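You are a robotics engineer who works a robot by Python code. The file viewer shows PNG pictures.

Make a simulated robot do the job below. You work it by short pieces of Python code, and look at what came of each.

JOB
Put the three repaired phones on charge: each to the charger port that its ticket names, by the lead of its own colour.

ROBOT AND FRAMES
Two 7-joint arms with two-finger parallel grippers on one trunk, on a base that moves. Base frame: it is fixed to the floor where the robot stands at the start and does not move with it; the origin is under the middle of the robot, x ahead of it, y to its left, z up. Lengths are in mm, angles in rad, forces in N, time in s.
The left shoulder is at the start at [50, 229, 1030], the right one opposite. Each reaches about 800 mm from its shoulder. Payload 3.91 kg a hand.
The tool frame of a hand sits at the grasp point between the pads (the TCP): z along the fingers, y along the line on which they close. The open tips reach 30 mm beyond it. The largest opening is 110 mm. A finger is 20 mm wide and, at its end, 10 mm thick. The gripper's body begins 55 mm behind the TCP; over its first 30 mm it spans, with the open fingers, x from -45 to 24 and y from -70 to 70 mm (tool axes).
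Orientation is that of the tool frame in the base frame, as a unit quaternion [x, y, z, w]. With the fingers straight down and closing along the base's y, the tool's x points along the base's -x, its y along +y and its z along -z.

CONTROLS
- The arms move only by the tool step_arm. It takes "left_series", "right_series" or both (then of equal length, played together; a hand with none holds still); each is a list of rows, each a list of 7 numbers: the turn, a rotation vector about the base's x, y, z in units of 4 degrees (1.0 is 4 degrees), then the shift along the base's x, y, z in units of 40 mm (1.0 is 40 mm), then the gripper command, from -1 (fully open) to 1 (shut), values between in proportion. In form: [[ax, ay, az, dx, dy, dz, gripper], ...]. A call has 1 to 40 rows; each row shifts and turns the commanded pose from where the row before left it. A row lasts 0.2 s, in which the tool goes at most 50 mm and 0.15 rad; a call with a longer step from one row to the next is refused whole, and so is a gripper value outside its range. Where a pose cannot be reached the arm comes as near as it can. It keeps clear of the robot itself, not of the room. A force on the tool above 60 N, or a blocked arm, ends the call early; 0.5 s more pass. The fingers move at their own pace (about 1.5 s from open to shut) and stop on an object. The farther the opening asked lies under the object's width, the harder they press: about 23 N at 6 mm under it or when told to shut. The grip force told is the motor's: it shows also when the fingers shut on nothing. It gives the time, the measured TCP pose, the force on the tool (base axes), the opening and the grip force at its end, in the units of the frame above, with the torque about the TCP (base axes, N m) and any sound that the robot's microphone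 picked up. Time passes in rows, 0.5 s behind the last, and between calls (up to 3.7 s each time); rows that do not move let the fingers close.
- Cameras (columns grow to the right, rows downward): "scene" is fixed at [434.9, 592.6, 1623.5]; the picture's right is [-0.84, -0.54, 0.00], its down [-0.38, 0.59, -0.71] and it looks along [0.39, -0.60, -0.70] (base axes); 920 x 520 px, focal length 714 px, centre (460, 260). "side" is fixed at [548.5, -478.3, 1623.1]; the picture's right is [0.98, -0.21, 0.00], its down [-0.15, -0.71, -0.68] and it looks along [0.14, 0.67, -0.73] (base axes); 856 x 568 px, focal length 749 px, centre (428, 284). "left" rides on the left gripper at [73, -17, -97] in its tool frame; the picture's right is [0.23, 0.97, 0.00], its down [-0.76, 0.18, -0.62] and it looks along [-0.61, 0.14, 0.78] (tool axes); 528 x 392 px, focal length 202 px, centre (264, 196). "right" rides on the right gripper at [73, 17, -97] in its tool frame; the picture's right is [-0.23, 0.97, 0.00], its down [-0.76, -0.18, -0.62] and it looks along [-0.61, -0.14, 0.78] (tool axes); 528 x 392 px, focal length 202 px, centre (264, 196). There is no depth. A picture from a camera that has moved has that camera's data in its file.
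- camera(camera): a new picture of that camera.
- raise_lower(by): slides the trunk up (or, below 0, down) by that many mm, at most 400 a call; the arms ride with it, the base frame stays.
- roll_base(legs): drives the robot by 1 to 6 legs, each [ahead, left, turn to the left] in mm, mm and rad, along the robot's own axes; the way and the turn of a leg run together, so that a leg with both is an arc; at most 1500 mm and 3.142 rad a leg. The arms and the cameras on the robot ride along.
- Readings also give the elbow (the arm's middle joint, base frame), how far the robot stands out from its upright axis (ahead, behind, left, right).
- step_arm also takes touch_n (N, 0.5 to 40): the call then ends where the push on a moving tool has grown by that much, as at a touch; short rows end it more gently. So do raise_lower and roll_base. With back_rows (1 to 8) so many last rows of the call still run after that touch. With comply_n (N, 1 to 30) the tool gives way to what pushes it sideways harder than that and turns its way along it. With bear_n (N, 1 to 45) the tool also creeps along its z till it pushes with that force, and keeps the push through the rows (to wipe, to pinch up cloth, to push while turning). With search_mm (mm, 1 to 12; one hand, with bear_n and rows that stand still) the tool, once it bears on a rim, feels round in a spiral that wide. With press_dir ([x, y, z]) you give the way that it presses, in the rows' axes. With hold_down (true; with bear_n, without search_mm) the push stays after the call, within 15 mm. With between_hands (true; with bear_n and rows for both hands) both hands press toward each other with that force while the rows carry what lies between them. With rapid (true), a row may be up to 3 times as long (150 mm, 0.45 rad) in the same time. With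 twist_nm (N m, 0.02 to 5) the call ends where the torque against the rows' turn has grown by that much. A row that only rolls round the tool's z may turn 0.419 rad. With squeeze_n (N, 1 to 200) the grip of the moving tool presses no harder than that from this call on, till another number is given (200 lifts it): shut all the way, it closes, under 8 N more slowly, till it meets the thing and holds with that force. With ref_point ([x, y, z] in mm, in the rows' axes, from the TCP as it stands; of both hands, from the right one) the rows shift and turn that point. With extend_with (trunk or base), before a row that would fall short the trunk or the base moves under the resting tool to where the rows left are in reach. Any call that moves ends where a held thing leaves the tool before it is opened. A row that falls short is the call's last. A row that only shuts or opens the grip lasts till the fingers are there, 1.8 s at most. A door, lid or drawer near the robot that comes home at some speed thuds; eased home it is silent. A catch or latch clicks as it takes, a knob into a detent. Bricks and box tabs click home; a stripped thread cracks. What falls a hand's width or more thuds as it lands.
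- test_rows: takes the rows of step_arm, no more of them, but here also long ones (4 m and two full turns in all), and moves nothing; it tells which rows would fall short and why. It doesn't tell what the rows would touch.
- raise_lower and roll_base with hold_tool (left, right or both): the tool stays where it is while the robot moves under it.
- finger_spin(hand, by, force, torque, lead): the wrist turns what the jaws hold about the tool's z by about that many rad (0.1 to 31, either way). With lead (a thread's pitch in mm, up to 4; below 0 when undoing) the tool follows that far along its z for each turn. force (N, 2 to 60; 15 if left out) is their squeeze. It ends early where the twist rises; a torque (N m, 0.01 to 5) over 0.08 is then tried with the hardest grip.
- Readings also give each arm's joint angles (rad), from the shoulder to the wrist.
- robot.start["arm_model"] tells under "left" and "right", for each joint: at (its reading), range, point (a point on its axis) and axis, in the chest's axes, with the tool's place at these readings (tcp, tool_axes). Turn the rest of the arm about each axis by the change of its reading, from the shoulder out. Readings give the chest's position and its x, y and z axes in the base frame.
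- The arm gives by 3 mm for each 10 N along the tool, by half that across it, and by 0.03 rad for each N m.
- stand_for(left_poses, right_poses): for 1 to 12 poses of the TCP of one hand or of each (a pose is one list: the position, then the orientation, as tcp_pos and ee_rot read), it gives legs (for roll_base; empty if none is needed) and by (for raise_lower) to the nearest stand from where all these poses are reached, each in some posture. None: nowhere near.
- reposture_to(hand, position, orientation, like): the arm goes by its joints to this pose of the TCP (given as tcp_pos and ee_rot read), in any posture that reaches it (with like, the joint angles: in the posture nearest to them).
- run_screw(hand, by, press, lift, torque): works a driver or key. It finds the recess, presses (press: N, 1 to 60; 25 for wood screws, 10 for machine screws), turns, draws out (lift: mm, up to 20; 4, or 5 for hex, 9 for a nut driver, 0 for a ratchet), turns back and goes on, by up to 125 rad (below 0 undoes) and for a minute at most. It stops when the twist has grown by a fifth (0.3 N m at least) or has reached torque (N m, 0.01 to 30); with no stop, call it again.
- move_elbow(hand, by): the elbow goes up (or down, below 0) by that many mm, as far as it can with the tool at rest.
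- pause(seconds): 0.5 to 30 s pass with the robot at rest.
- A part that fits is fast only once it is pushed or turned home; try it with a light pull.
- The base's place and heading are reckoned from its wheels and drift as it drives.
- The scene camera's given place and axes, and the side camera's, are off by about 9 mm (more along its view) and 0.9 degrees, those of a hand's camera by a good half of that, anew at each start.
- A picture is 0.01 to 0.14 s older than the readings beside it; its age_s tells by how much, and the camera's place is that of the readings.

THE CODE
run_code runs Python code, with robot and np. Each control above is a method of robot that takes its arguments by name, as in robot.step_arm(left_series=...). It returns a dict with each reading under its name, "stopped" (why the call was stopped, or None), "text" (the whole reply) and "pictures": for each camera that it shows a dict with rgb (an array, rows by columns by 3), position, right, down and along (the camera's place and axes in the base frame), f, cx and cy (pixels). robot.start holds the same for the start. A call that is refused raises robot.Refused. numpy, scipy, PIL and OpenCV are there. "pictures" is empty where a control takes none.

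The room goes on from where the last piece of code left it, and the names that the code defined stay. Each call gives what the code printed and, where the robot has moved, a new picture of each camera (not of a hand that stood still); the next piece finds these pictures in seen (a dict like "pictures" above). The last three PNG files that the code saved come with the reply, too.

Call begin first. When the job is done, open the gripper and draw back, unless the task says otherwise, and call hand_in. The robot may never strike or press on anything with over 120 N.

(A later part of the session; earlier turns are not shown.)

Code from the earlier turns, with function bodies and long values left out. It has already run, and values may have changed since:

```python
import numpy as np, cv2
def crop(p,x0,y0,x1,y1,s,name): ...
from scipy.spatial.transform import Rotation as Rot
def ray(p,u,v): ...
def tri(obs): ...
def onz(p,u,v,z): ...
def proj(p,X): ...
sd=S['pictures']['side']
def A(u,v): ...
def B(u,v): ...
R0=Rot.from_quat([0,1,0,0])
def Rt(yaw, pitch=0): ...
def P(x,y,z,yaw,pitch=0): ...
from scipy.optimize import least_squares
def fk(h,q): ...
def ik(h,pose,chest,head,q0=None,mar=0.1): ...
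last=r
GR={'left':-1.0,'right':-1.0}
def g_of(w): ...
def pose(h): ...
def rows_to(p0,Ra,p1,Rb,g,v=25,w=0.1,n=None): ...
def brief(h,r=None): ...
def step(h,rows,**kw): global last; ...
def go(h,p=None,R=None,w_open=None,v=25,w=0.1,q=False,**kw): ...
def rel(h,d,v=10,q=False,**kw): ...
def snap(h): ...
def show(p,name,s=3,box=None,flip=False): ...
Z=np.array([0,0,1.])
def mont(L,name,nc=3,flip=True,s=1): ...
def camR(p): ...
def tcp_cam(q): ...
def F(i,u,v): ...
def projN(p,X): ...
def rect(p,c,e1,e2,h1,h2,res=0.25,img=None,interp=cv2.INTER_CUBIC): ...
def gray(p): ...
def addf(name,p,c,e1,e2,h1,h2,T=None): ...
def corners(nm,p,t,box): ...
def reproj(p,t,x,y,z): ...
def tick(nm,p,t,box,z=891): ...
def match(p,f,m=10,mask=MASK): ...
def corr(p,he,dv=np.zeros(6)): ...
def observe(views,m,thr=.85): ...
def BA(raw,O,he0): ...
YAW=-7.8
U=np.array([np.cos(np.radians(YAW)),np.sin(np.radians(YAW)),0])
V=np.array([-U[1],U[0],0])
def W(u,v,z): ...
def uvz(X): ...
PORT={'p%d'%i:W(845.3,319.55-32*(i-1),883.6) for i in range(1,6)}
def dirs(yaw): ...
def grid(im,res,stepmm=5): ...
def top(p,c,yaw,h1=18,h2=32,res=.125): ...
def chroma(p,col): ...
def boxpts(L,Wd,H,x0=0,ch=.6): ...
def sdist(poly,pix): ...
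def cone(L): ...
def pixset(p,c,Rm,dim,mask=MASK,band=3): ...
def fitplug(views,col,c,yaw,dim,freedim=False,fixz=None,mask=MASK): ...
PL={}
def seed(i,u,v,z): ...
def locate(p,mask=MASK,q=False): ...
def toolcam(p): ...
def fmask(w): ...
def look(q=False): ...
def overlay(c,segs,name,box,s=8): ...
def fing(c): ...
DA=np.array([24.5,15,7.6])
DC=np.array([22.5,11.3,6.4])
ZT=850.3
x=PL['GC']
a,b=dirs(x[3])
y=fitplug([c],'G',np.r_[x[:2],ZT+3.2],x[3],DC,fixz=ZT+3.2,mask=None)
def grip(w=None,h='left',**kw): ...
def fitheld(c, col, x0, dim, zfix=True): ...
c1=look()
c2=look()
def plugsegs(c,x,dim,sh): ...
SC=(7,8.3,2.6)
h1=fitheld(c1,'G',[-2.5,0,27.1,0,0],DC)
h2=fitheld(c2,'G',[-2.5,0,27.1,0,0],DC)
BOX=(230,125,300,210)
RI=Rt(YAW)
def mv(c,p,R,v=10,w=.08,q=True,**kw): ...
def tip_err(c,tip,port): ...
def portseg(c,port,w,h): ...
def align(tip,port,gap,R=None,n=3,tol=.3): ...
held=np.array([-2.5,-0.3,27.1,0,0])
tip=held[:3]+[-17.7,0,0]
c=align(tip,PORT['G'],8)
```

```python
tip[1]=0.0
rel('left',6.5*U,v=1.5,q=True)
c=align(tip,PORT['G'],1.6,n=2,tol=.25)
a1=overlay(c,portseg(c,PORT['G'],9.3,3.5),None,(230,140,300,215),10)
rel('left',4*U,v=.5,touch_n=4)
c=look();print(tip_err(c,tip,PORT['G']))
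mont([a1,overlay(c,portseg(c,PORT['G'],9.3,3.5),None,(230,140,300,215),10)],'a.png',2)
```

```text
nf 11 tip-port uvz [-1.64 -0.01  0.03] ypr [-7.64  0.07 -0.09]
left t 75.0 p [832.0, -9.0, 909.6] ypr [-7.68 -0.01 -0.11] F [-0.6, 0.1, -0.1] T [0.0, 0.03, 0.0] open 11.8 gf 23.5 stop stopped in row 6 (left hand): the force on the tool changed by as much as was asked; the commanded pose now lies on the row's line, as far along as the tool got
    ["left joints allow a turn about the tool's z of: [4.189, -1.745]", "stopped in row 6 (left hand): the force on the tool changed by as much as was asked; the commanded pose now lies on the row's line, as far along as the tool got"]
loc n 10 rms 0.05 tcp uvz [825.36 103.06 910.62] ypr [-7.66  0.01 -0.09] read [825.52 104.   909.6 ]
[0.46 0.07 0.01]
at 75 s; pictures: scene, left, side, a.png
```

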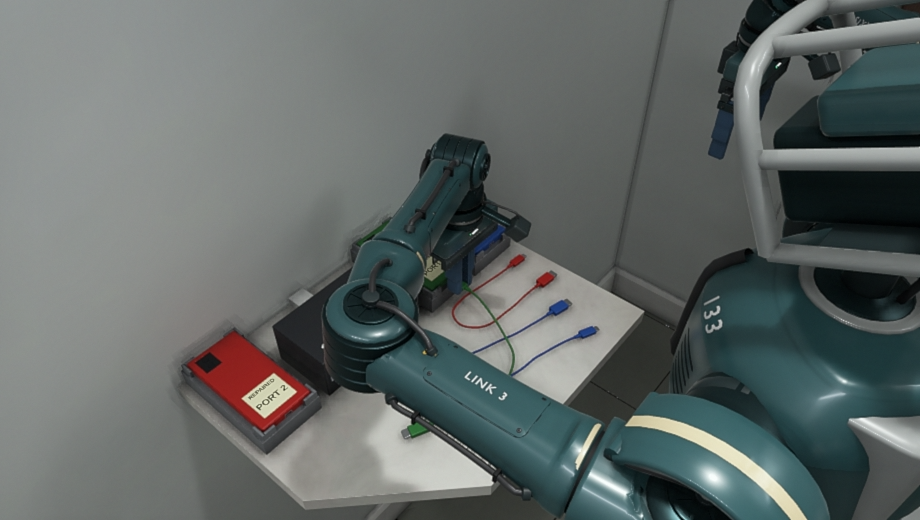

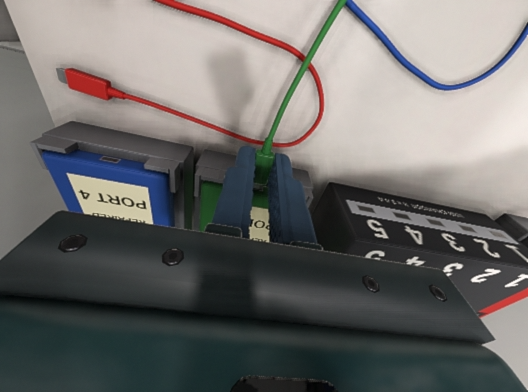

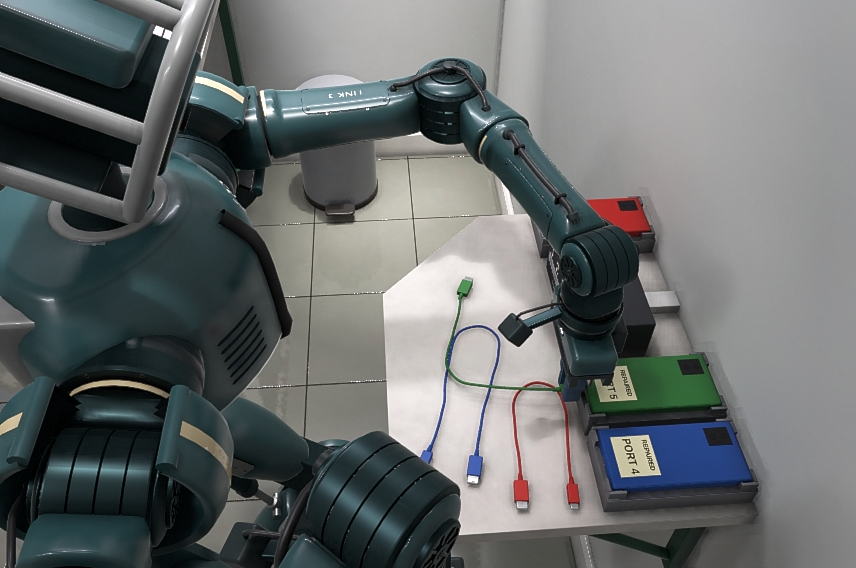

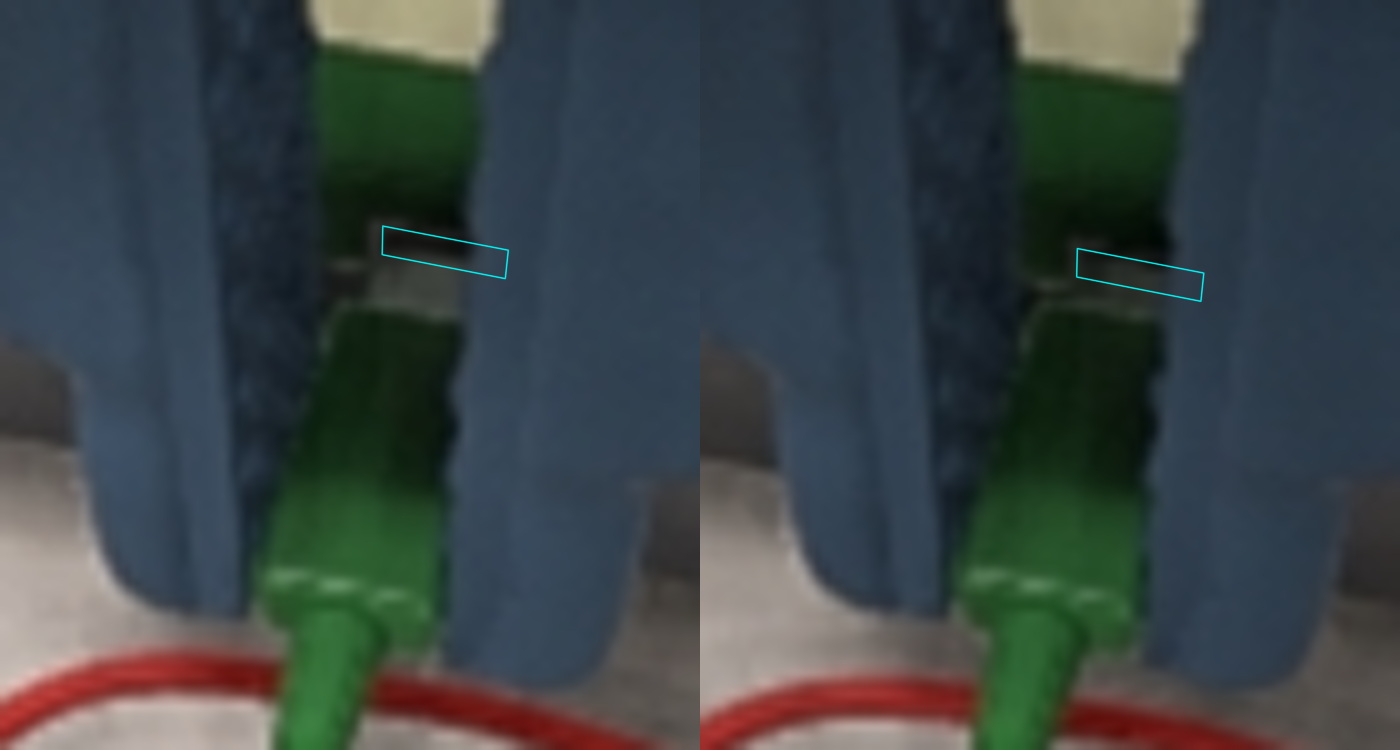

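```python
def still(n=2,**kw):
    r=step('left',[[0,0,0,0,0,0,GR['left']]]*n,**kw);brief('left');return r
still(3,bear_n=10,search_mm=2.5,press_dir=U.tolist())
c=look();print(tip_err(c,tip,PORT['G']))
overlay(c,portseg(c,PORT['G'],9.3,3.5),'a.png',(230,140,300,215),10);
```

```text
left t 82.5 p [836.7, -11.9, 910.5] ypr [-7.78  1.51  1.97] F [0.9, 0.1, 0.1] T [-0.04, 0.0, 0.02] open 11.8 gf 22.8 stop stopped in row 3 (left hand): it sank and bears again, or is held from two sides; the commanded pose is now the measured one
    ["left joints allow a turn about the tool's z of: [4.189, -1.745]", 'the left tool went since the first touch: [4.8, -1.6, 0.2]', 'heard: snap', 'stopped in row 3 (left hand): it sank and bears again, or is held from two sides; the commanded pose is now the measured one']
loc n 10 rms 0.06 tcp uvz [831.6  102.   910.93] ypr [-7.86  1.47  1.79] read [830.57 101.76 910.5 ]
[ 6.   -0.18 -0.17]
at 83 s; pictures: scene, left, side, a.png
```

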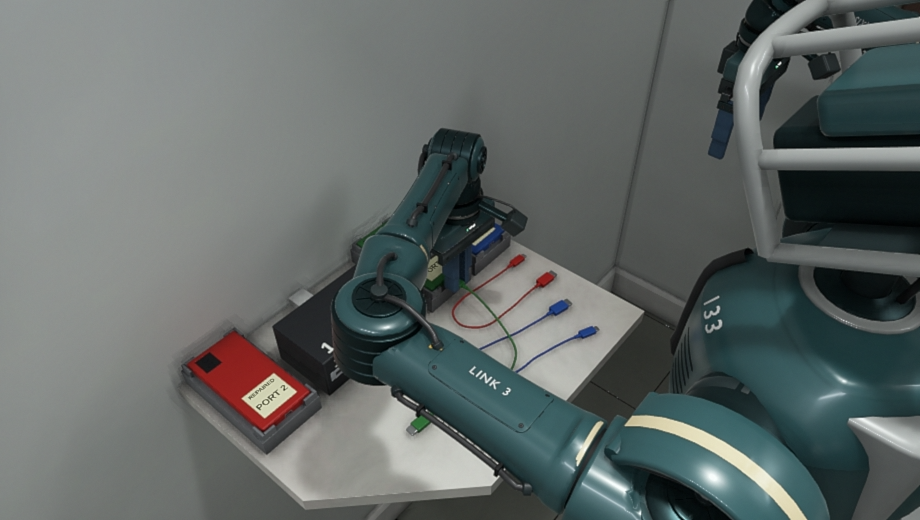

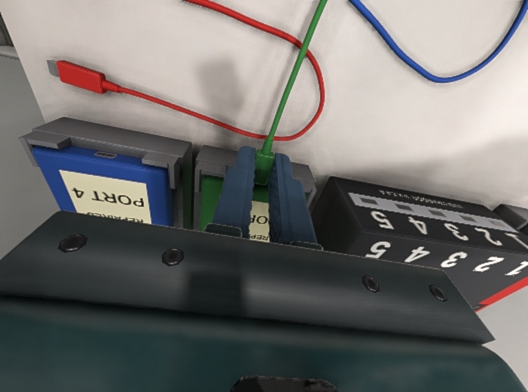

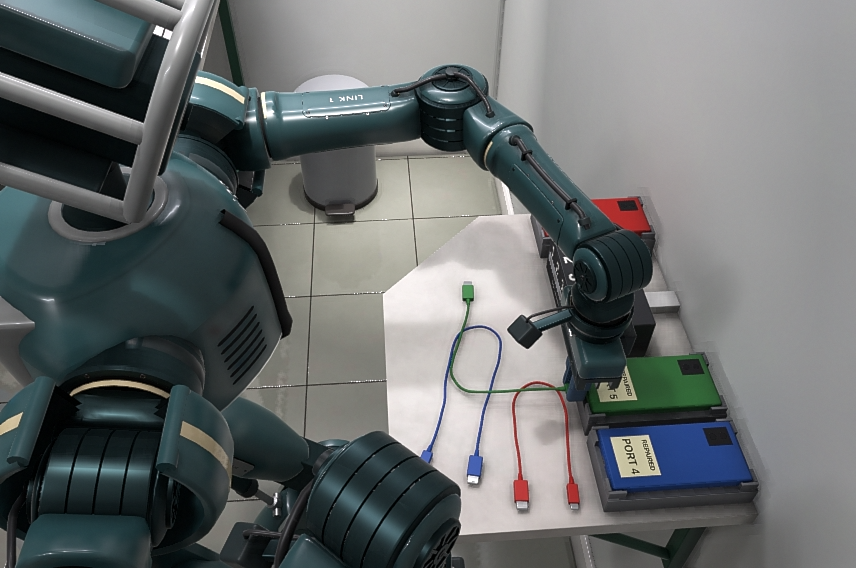

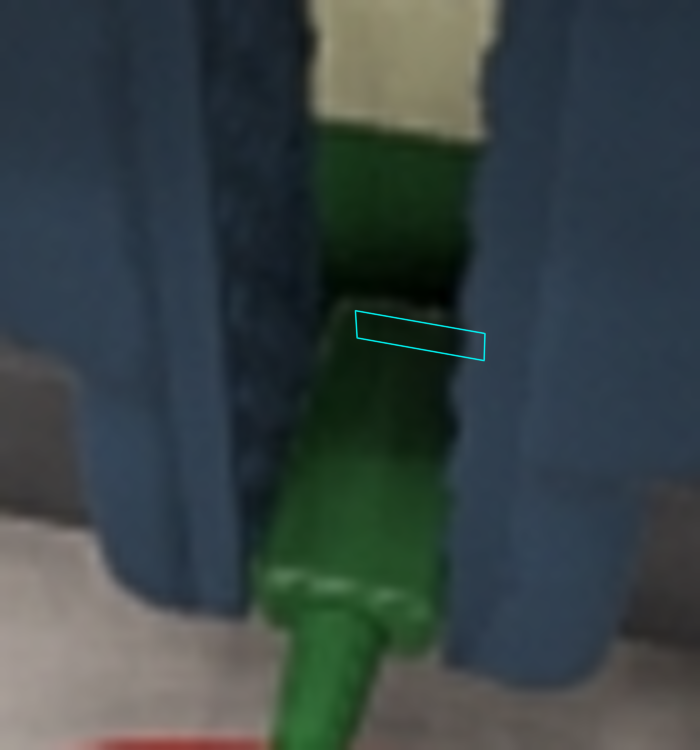

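```python
def FU(): return uvz(np.array(last['left_contact_force']))
def probe(d,n,port):
    for i in range(n):
        step('left',[[0,0,0]+list(d*U/40)+[GR['left']]]+[[0,0,0,0,0,0,GR['left']]]*3)
        c=look(True);print(' d',d,'F',FU(),'tip',tip_err(c,tip,port),[l for l in last['text'].split('\n') if 'heard' in l],last['stopped'])
        if abs(FU()[0])>(12 if d>0 else 2.2) and FU()[0]*d<0: break
probe(0.6,4,PORT['G'])
```

```text
d 0.6 F [0.78 0.91 0.6 ] tip [ 5.99 -0.17 -0.16] [] None
 d 0.6 F [-2.16 -1.2   0.  ] tip [ 6.16 -0.19 -0.2 ] [] None
 d 0.6 F [-3.89 -0.33 -0.5 ] tip [ 6.2  -0.2  -0.19] [] None
 d 0.6 F [-5.2  -1.12  0.6 ] tip [ 6.21 -0.21 -0.19] [] None
at 86 s; pictures: scene, side
```

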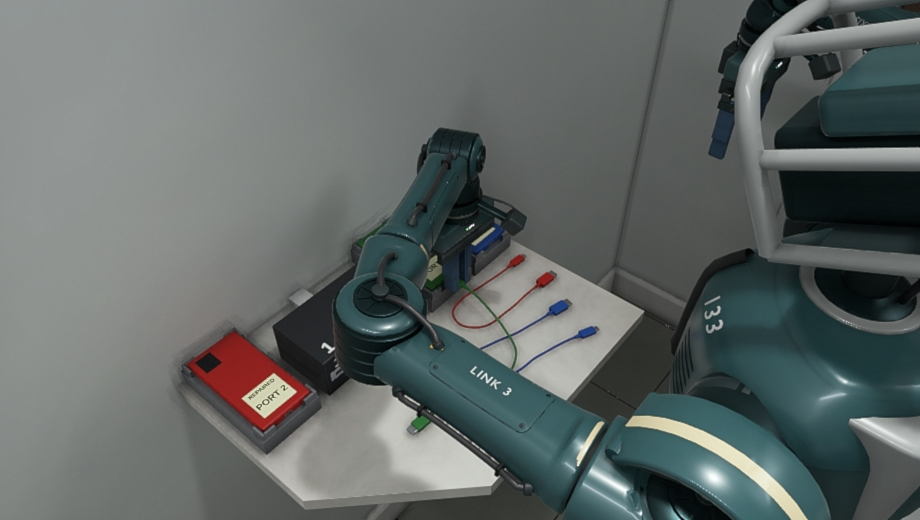

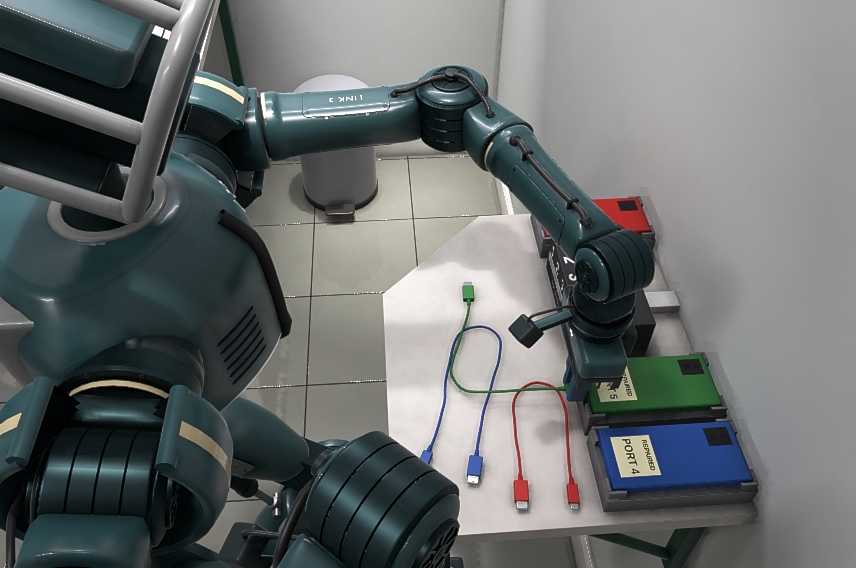

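```python
probe(-0.6,7,PORT['G'])
```

```text
d -0.6 F [-5.58 -0.56  0.3 ] tip [ 6.21 -0.2  -0.19] [] None
 d -0.6 F [-1.93 -2.89  0.7 ] tip [ 6.2  -0.16 -0.16] [] None
 d -0.6 F [-2.08 -2.51 -0.4 ] tip [ 6.2  -0.16 -0.15] [] None
 d -0.6 F [-0.99 -0.84 -0.2 ] tip [ 6.24 -0.16 -0.18] [] None
 d -0.6 F [ 1.18  0.26 -1.1 ] tip [ 5.77 -0.58 -0.17] [] None
 d -0.6 F [ 3.39 -1.15  0.1 ] tip [ 5.6  -0.47 -0.16] [] None
at 92 s; pictures: scene, side
```

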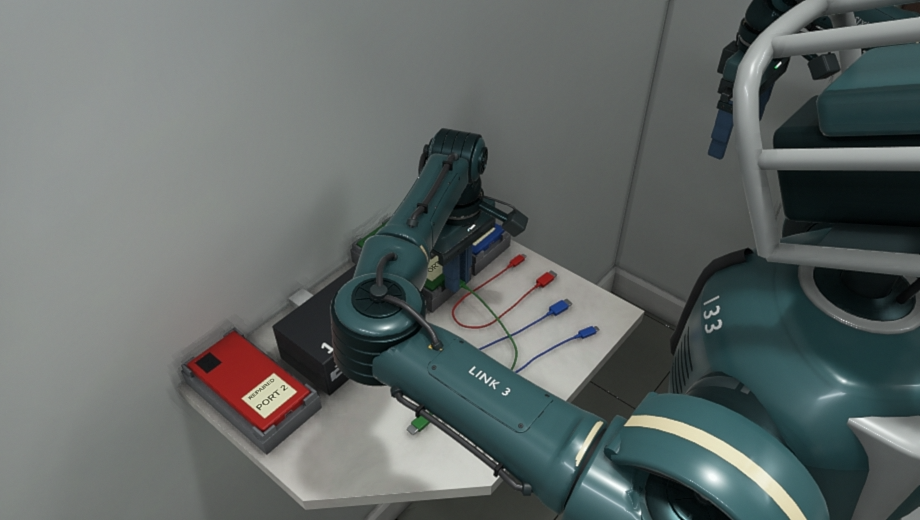

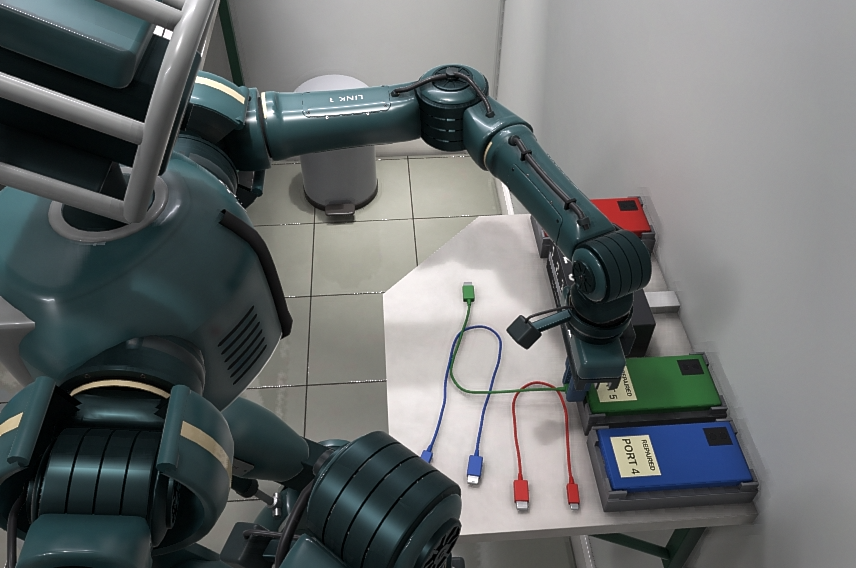

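```python
probe(1.0,3,PORT['G'])
probe(-0.8,1,PORT['G'])
grip(20)
rel('left',45*Z,v=5,q=True)
go('left',W(800,110,950),Rt(YAW,15),w_open=60,q=True)
c=look()
mont([top(c,PORT['G']+3.2*Z-8*U,YAW,30,35,.1)],'a.png',1)
```

```text
d 1.0 F [0.1  0.01 1.2 ] tip [ 5.6  -0.48 -0.16] [] None
 d 1.0 F [-1.79 -0.95  0.3 ] tip [ 5.89 -0.17 -0.18] [] None
 d 1.0 F [-4.05 -0.66  2.1 ] tip [ 6.15 -0.18 -0.19] [] None
 d -0.8 F [-0.76  0.4   2.4 ] tip [ 6.16 -0.19 -0.18] [] None
left t 96.0 p [837.4, -11.7, 910.4] ypr [-7.78  1.39  1.86] F [0.2, 0.2, 0.1] T [-0.02, -0.01, -0.02] open 20.4 gf 0.1 stop None
    ["left joints allow a turn about the tool's z of: [4.189, -1.745]"]
loc n 18 rms 0.08 tcp uvz [798.46 110.68 951.28] ypr [ -8.13 -15.02  -0.23] read [798.31 111.07 951.7 ]
at 99 s; pictures: scene, left, side, a.png
```

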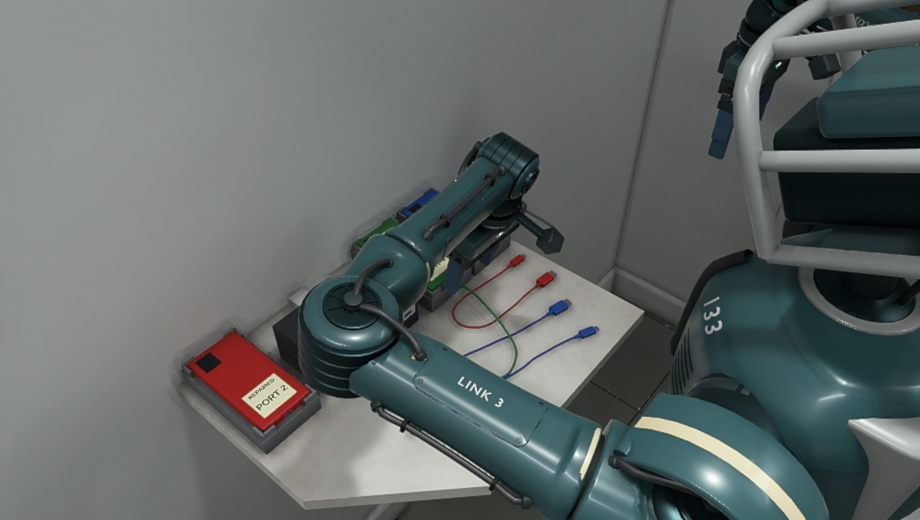

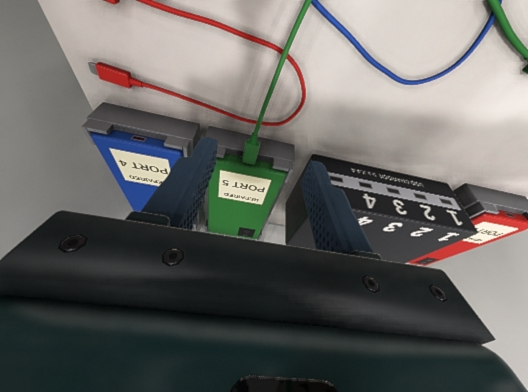

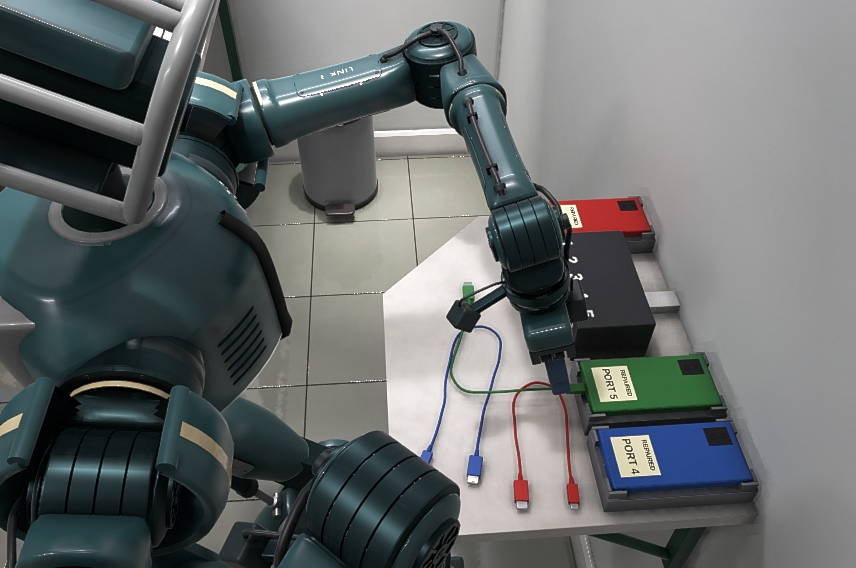

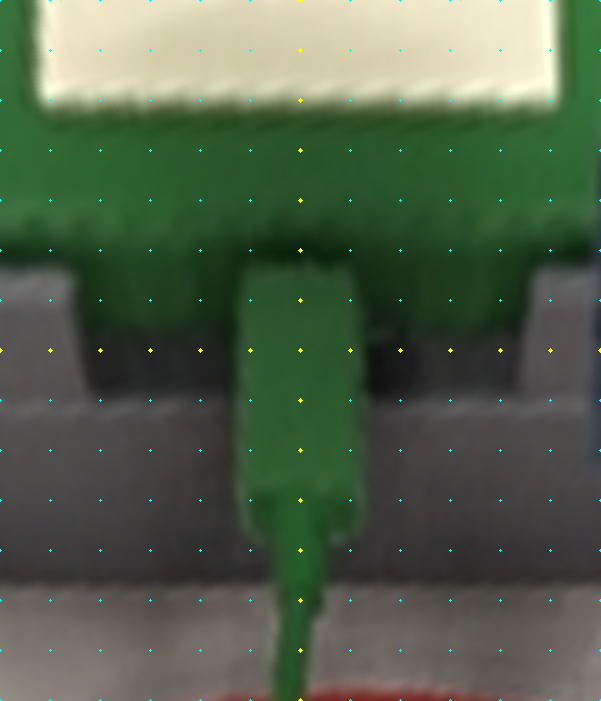

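```python
go('left',[755,190,960],Rt(70),w_open=32,q=True)
c=look()
s0=onz(sd,468,293,855)+(PL['GA'][:3]-onz(sd,*B(277,317)[1:],855));s0[2]=ZT+3.8;print(s0)
x=fitplug([c],'G',s0,76,DA,fixz=ZT+3.8,mask=None)
def hover(x,col,dim,z=893,back=2.5):
    a,b=dirs(x[3]);c=look(True)
    mv(c,np.r_[x[:2]-back*a[:2],z],Rt(x[3]),v=15)
    c=look()
    y=fitplug([c],col,x[:3],x[3],dim,fixz=x[2],mask=None)
    print('plug in tool',c['R'].inv().apply(y[:3]-c['tcp']))
    return y,c
x,c=hover(x,'G',DA)
overlay(c,fing(c),'a.png',(190,80,340,230),7);brief('left')
```

```text
loc n 12 rms 0.04 tcp uvz [725.02 289.34 959.79] ypr [70.5   0.29  0.44] read [723.3  289.54 960.  ]
[759.61 191.81 854.1 ]
G 1 views [760.35 192.41 854.1   79.27  24.5   15.     7.6 ] rms 0.087 bottom 850.3
loc n 1 rms 0.0 tcp uvz [726.73 290.88 891.23] ypr [78.86 -0.02 -0.12] read [725.14 290.8  891.6 ]
G 1 views [760.69 192.32 854.1   78.29  24.5   15.     7.6 ] rms 0.102 bottom 850.3
plug in tool [-2.92 -0.58 37.13]
left t 104.0 p [757.9, 189.7, 891.6] ypr [78.97  0.07 -0.09] F [0.1, 0.2, -0.4] T [0.01, -0.03, 0.04] open 32.6 gf 0.2 stop None
    ["left joints allow a turn about the tool's z of: [5.76, -0.175]"]
at 104 s; pictures: scene, left, side, a.png
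```

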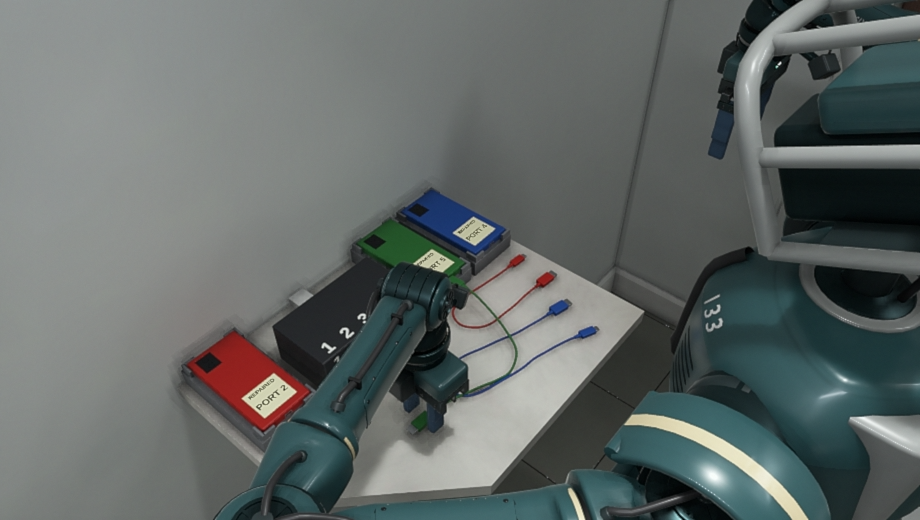

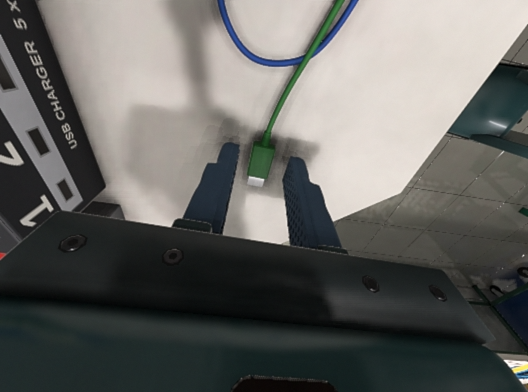

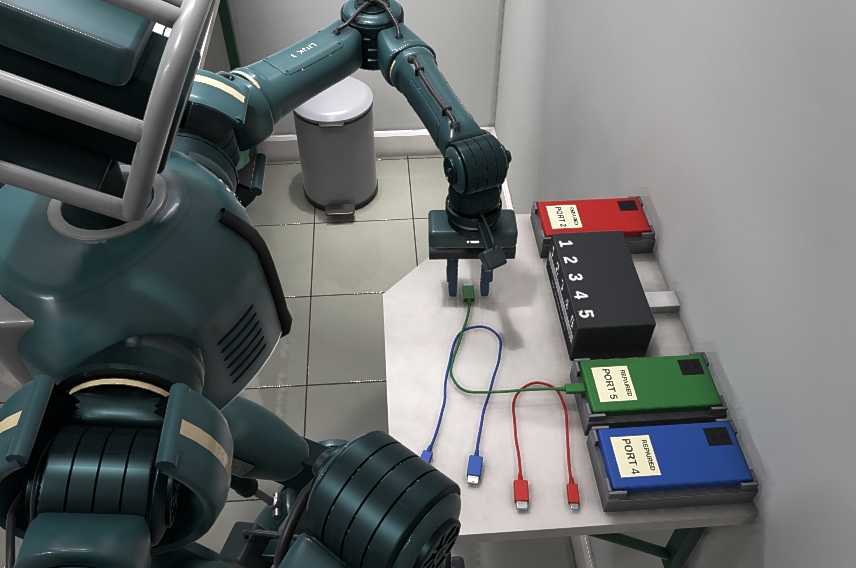

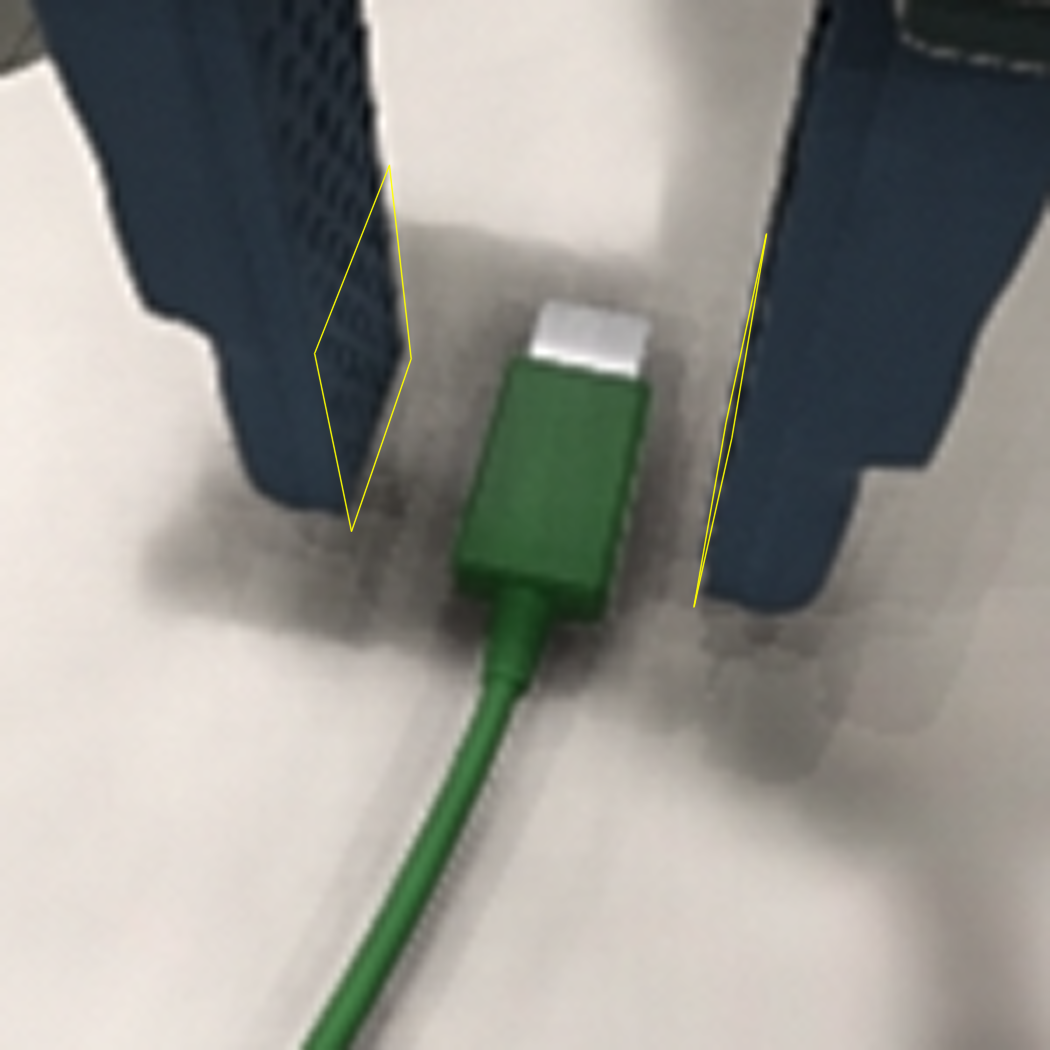

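```python
def descend(x,c,col,dim,back=2.5):
    a,b=dirs(x[3])
    mv(c,np.r_[x[:2]-back*a[:2],883.5],Rt(x[3]),v=3)
    r=rel('left',-6*Z,v=.5,touch_n=2.0,q=True)
    if not r['stopped']: print('no touch');brief('left')
    rel('left',0.4*Z,q=True)
    c=look()
    h=fitheld(c,col,[-back,0,30.4-dim[2]/2,0,0],dim);print('held',h)
    return h,c
held,c=descend(x,c,'G',DA)
SA=(10,12,4.5)
mont([overlay(c,[],None,BOX,10),overlay(c,plugsegs(c,held,DA,SA),None,BOX,10)],'a.png',2)
p=snap('scene');show(p,'b.png',12,(385,385,475,445))
```

```text
left t 107.9 p [761.3, 192.2, 880.4] ypr [78.39 -0.02 -0.16] F [-0.4, 0.4, -0.1] T [-0.02, 0.03, 0.02] open 32.6 gf 0.0 stop stopped in row 12 (left hand): the force on the tool changed by as much as was asked; the commanded pose now lies on the row's line, as far along as the tool got
    ["left joints allow a turn about the tool's z of: [5.76, -0.175]", "stopped in row 12 (left hand): the force on the tool changed by as much as was asked; the commanded pose now lies on the row's line, as far along as the tool got"]
loc n 0 rms 0.0 tcp uvz [728.41 293.03 880.51] ypr [78.38 -0.1  -0.24] read [728.17 293.74 880.4 ]
held [-1.42  1.33 26.6  -0.   -0.04]
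at 108 s; pictures: scene, left, side, a.png, b.png
```

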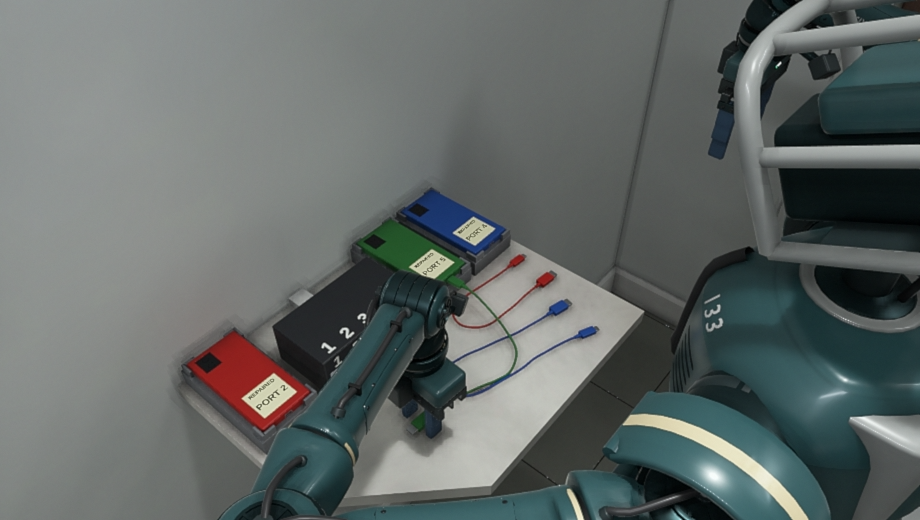

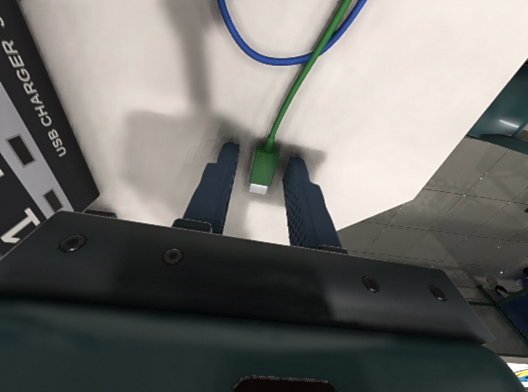

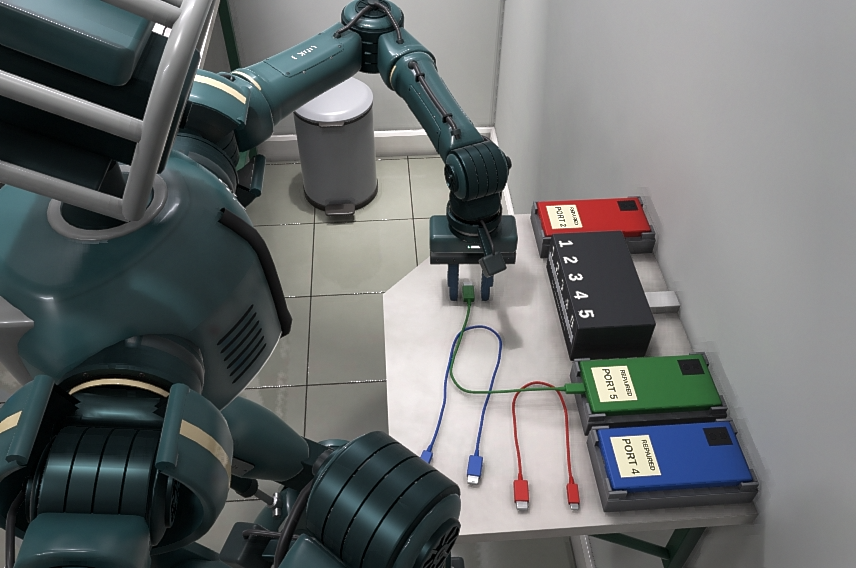

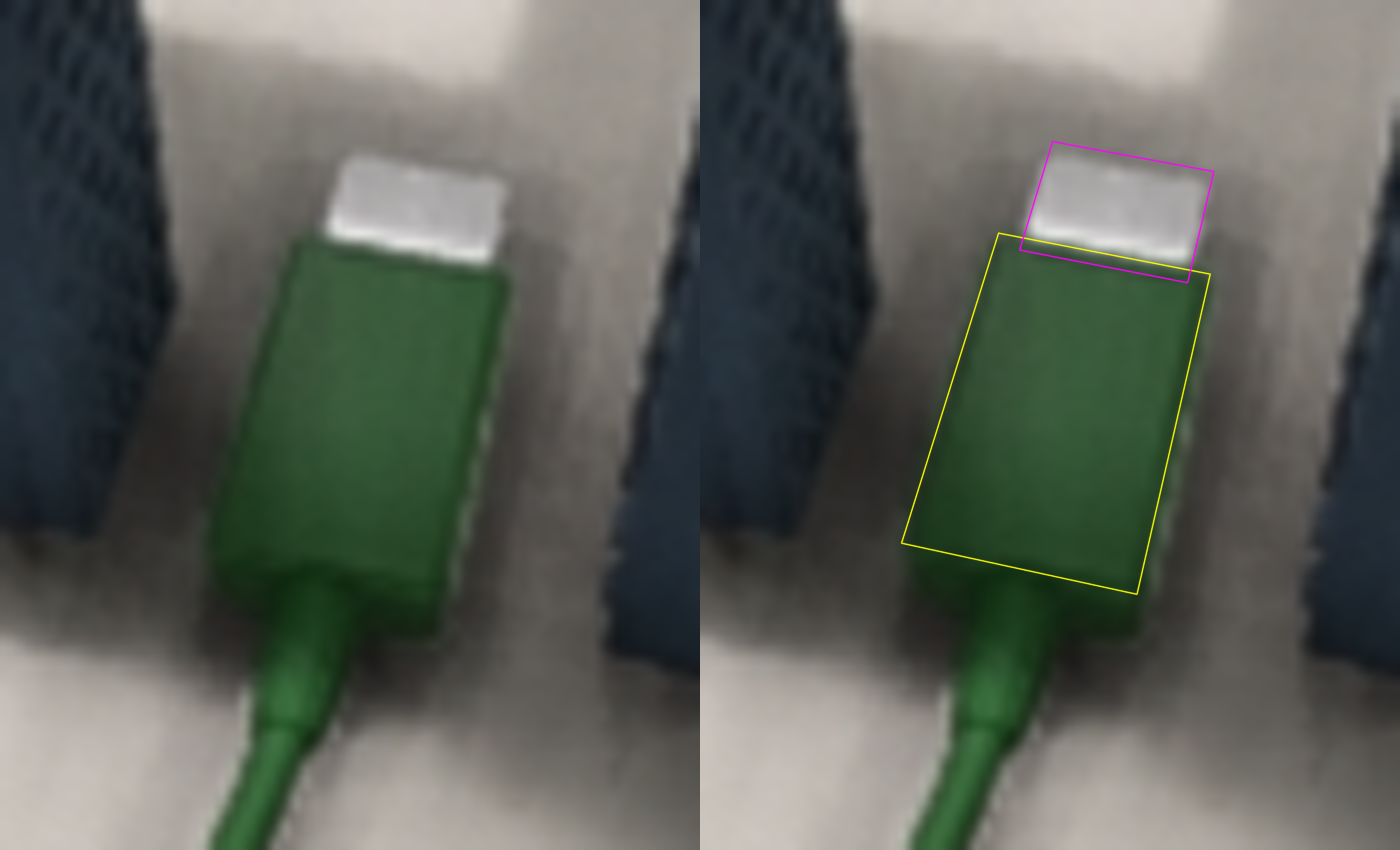

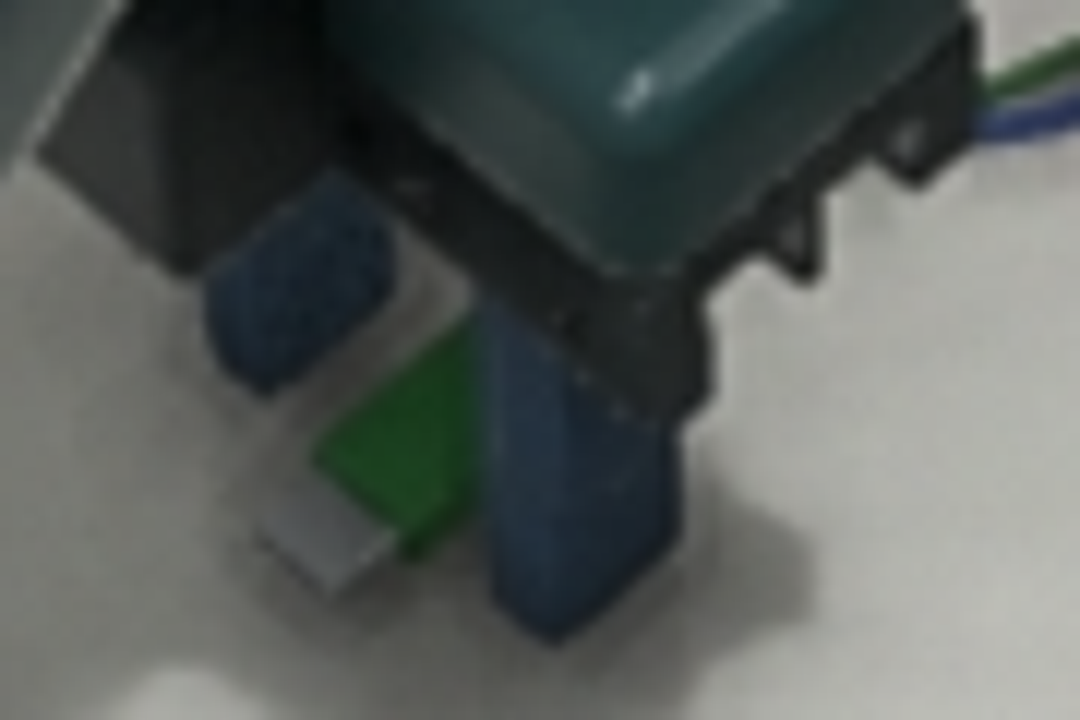

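```python
def centre(h,c,back=2.5):
    d=c['R'].apply([h[0]+back,h[1],0]);d[2]=0
    rel('left',d,q=True)
centre(held,c)
c0=look(True);held=fitheld(c0,'G',[-2.5,0,26.6,0,0],DA);print(held)
grip();c1=look(True)
rel('left',35*Z,v=5,q=True);c2=look(True)
h2=fitheld(c2,'G',[-2.5,0,26.6,0,0],DA);print(h2)
held=np.array([h2[0],0,26.6,0,0]);SA=(9.5,12,4.5);tip=held[:3]+[-12.25-SA[0],0,0]
mv(c2,W(770,235,915),Rt(35),v=10)
c=look(True);mv(c,PORT['p5']-15*U+2*Z-RI.apply(tip),RI,v=10)
c=align(tip,PORT['p5'],8)
mont([overlay(c1,[],None,BOX,8),overlay(c2,[],None,BOX,8),overlay(c,plugsegs(c,held,DA,SA)+portseg(c,PORT['p5'],13.2,5.6),None,BOX,8)],'a.png',3)
```

```text
[-2.06  0.63 26.6  -0.   -0.11]
left t 109.6 p [760.0, 191.4, 879.0] ypr [78.39 -0.02 -0.16] F [0.0, -0.5, -0.3] T [0.01, 0.02, 0.01] open 15.1 gf 22.8 stop None
    ["left joints allow a turn about the tool's z of: [5.76, -0.175]"]
[-2.53  0.29 26.6   0.    0.77]
 nf 7 tip-port uvz [-15.16   0.49   2.4 ] ypr [-7.68  0.14 -0.34]
 nf 6 tip-port uvz [-8.24  0.17 -0.15] ypr [-8.02 -0.21 -0.  ]
at 117 s; pictures: scene, left, side, a.png
```

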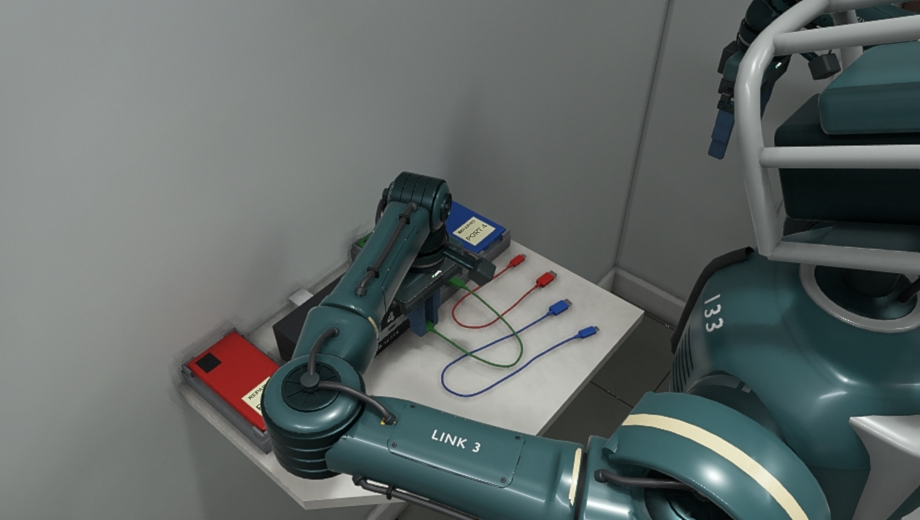

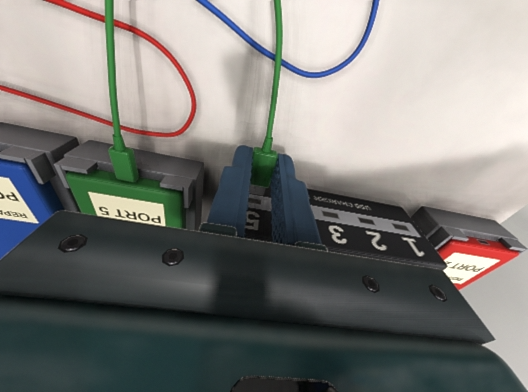

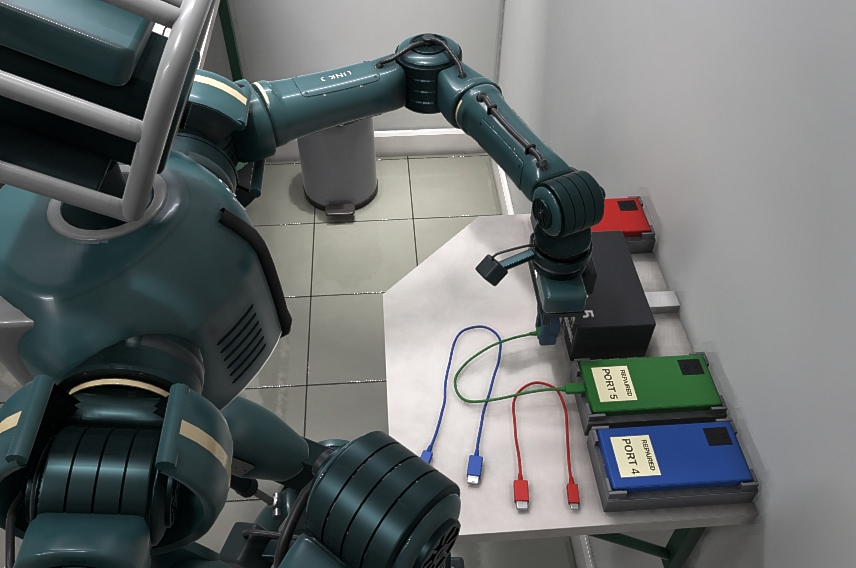

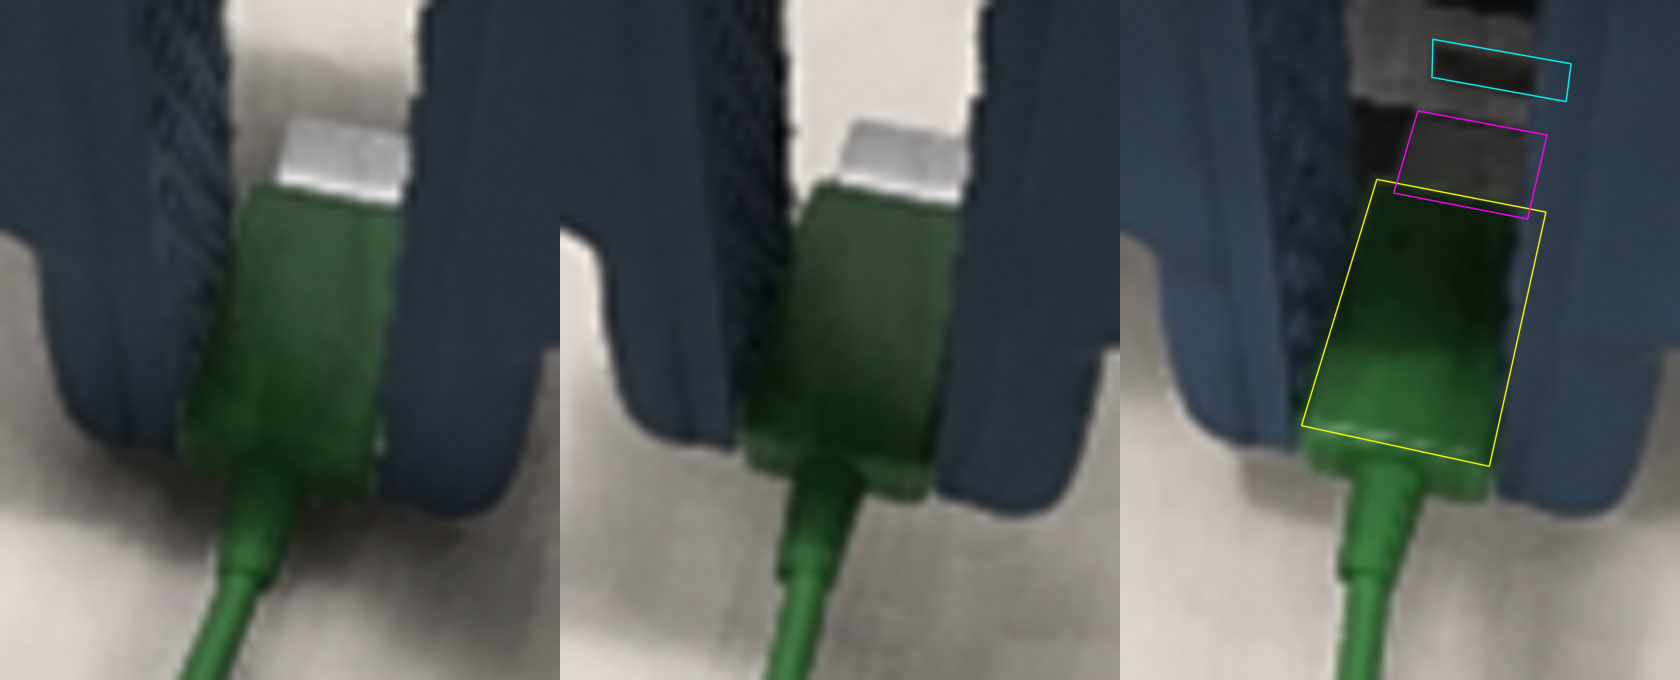

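```python
def approach(port,wh,go_in=5):
    rel('left',6*U,v=1.5,q=True)
    c=align(tip,port,2,n=2,tol=.25)
    a1=overlay(c,portseg(c,port,*wh),None,(230,140,300,220),10)
    rel('left',go_in*U,v=.5,touch_n=4)
    c=look();print(tip_err(c,tip,port))
    mont([a1,overlay(c,portseg(c,port,*wh),None,(230,140,300,220),10)],'a.png',2)
    return c
c=approach(PORT['p5'],(13.2,5.6))
```

```text
nf 8 tip-port uvz [-1.75 -0.08 -0.47] ypr [-7.98 -0.28 -0.01]
 nf 8 tip-port uvz [-1.76  0.31 -0.06] ypr [-8.03  0.13  0.01]
 nf 8 tip-port uvz [-1.81  0.43  0.24] ypr [-8.01  0.17 -0.  ]
left t 121.6 p [841.6, 77.6, 909.7] ypr [-7.91  0.24  0.21] F [-3.5, 2.2, 0.1] T [-0.02, 0.09, 0.03] open 15.1 gf 22.8 stop None
    ["left joints allow a turn about the tool's z of: [4.014, -1.745]"]
loc n 10 rms 0.1 tcp uvz [822.66 190.56 910.06] ypr [-7.99  0.32  0.05] read [823.28 191.1  909.7 ]
[ 1.49 -1.05 -0.27]
at 122 s; pictures: scene, left, side, a.png
```

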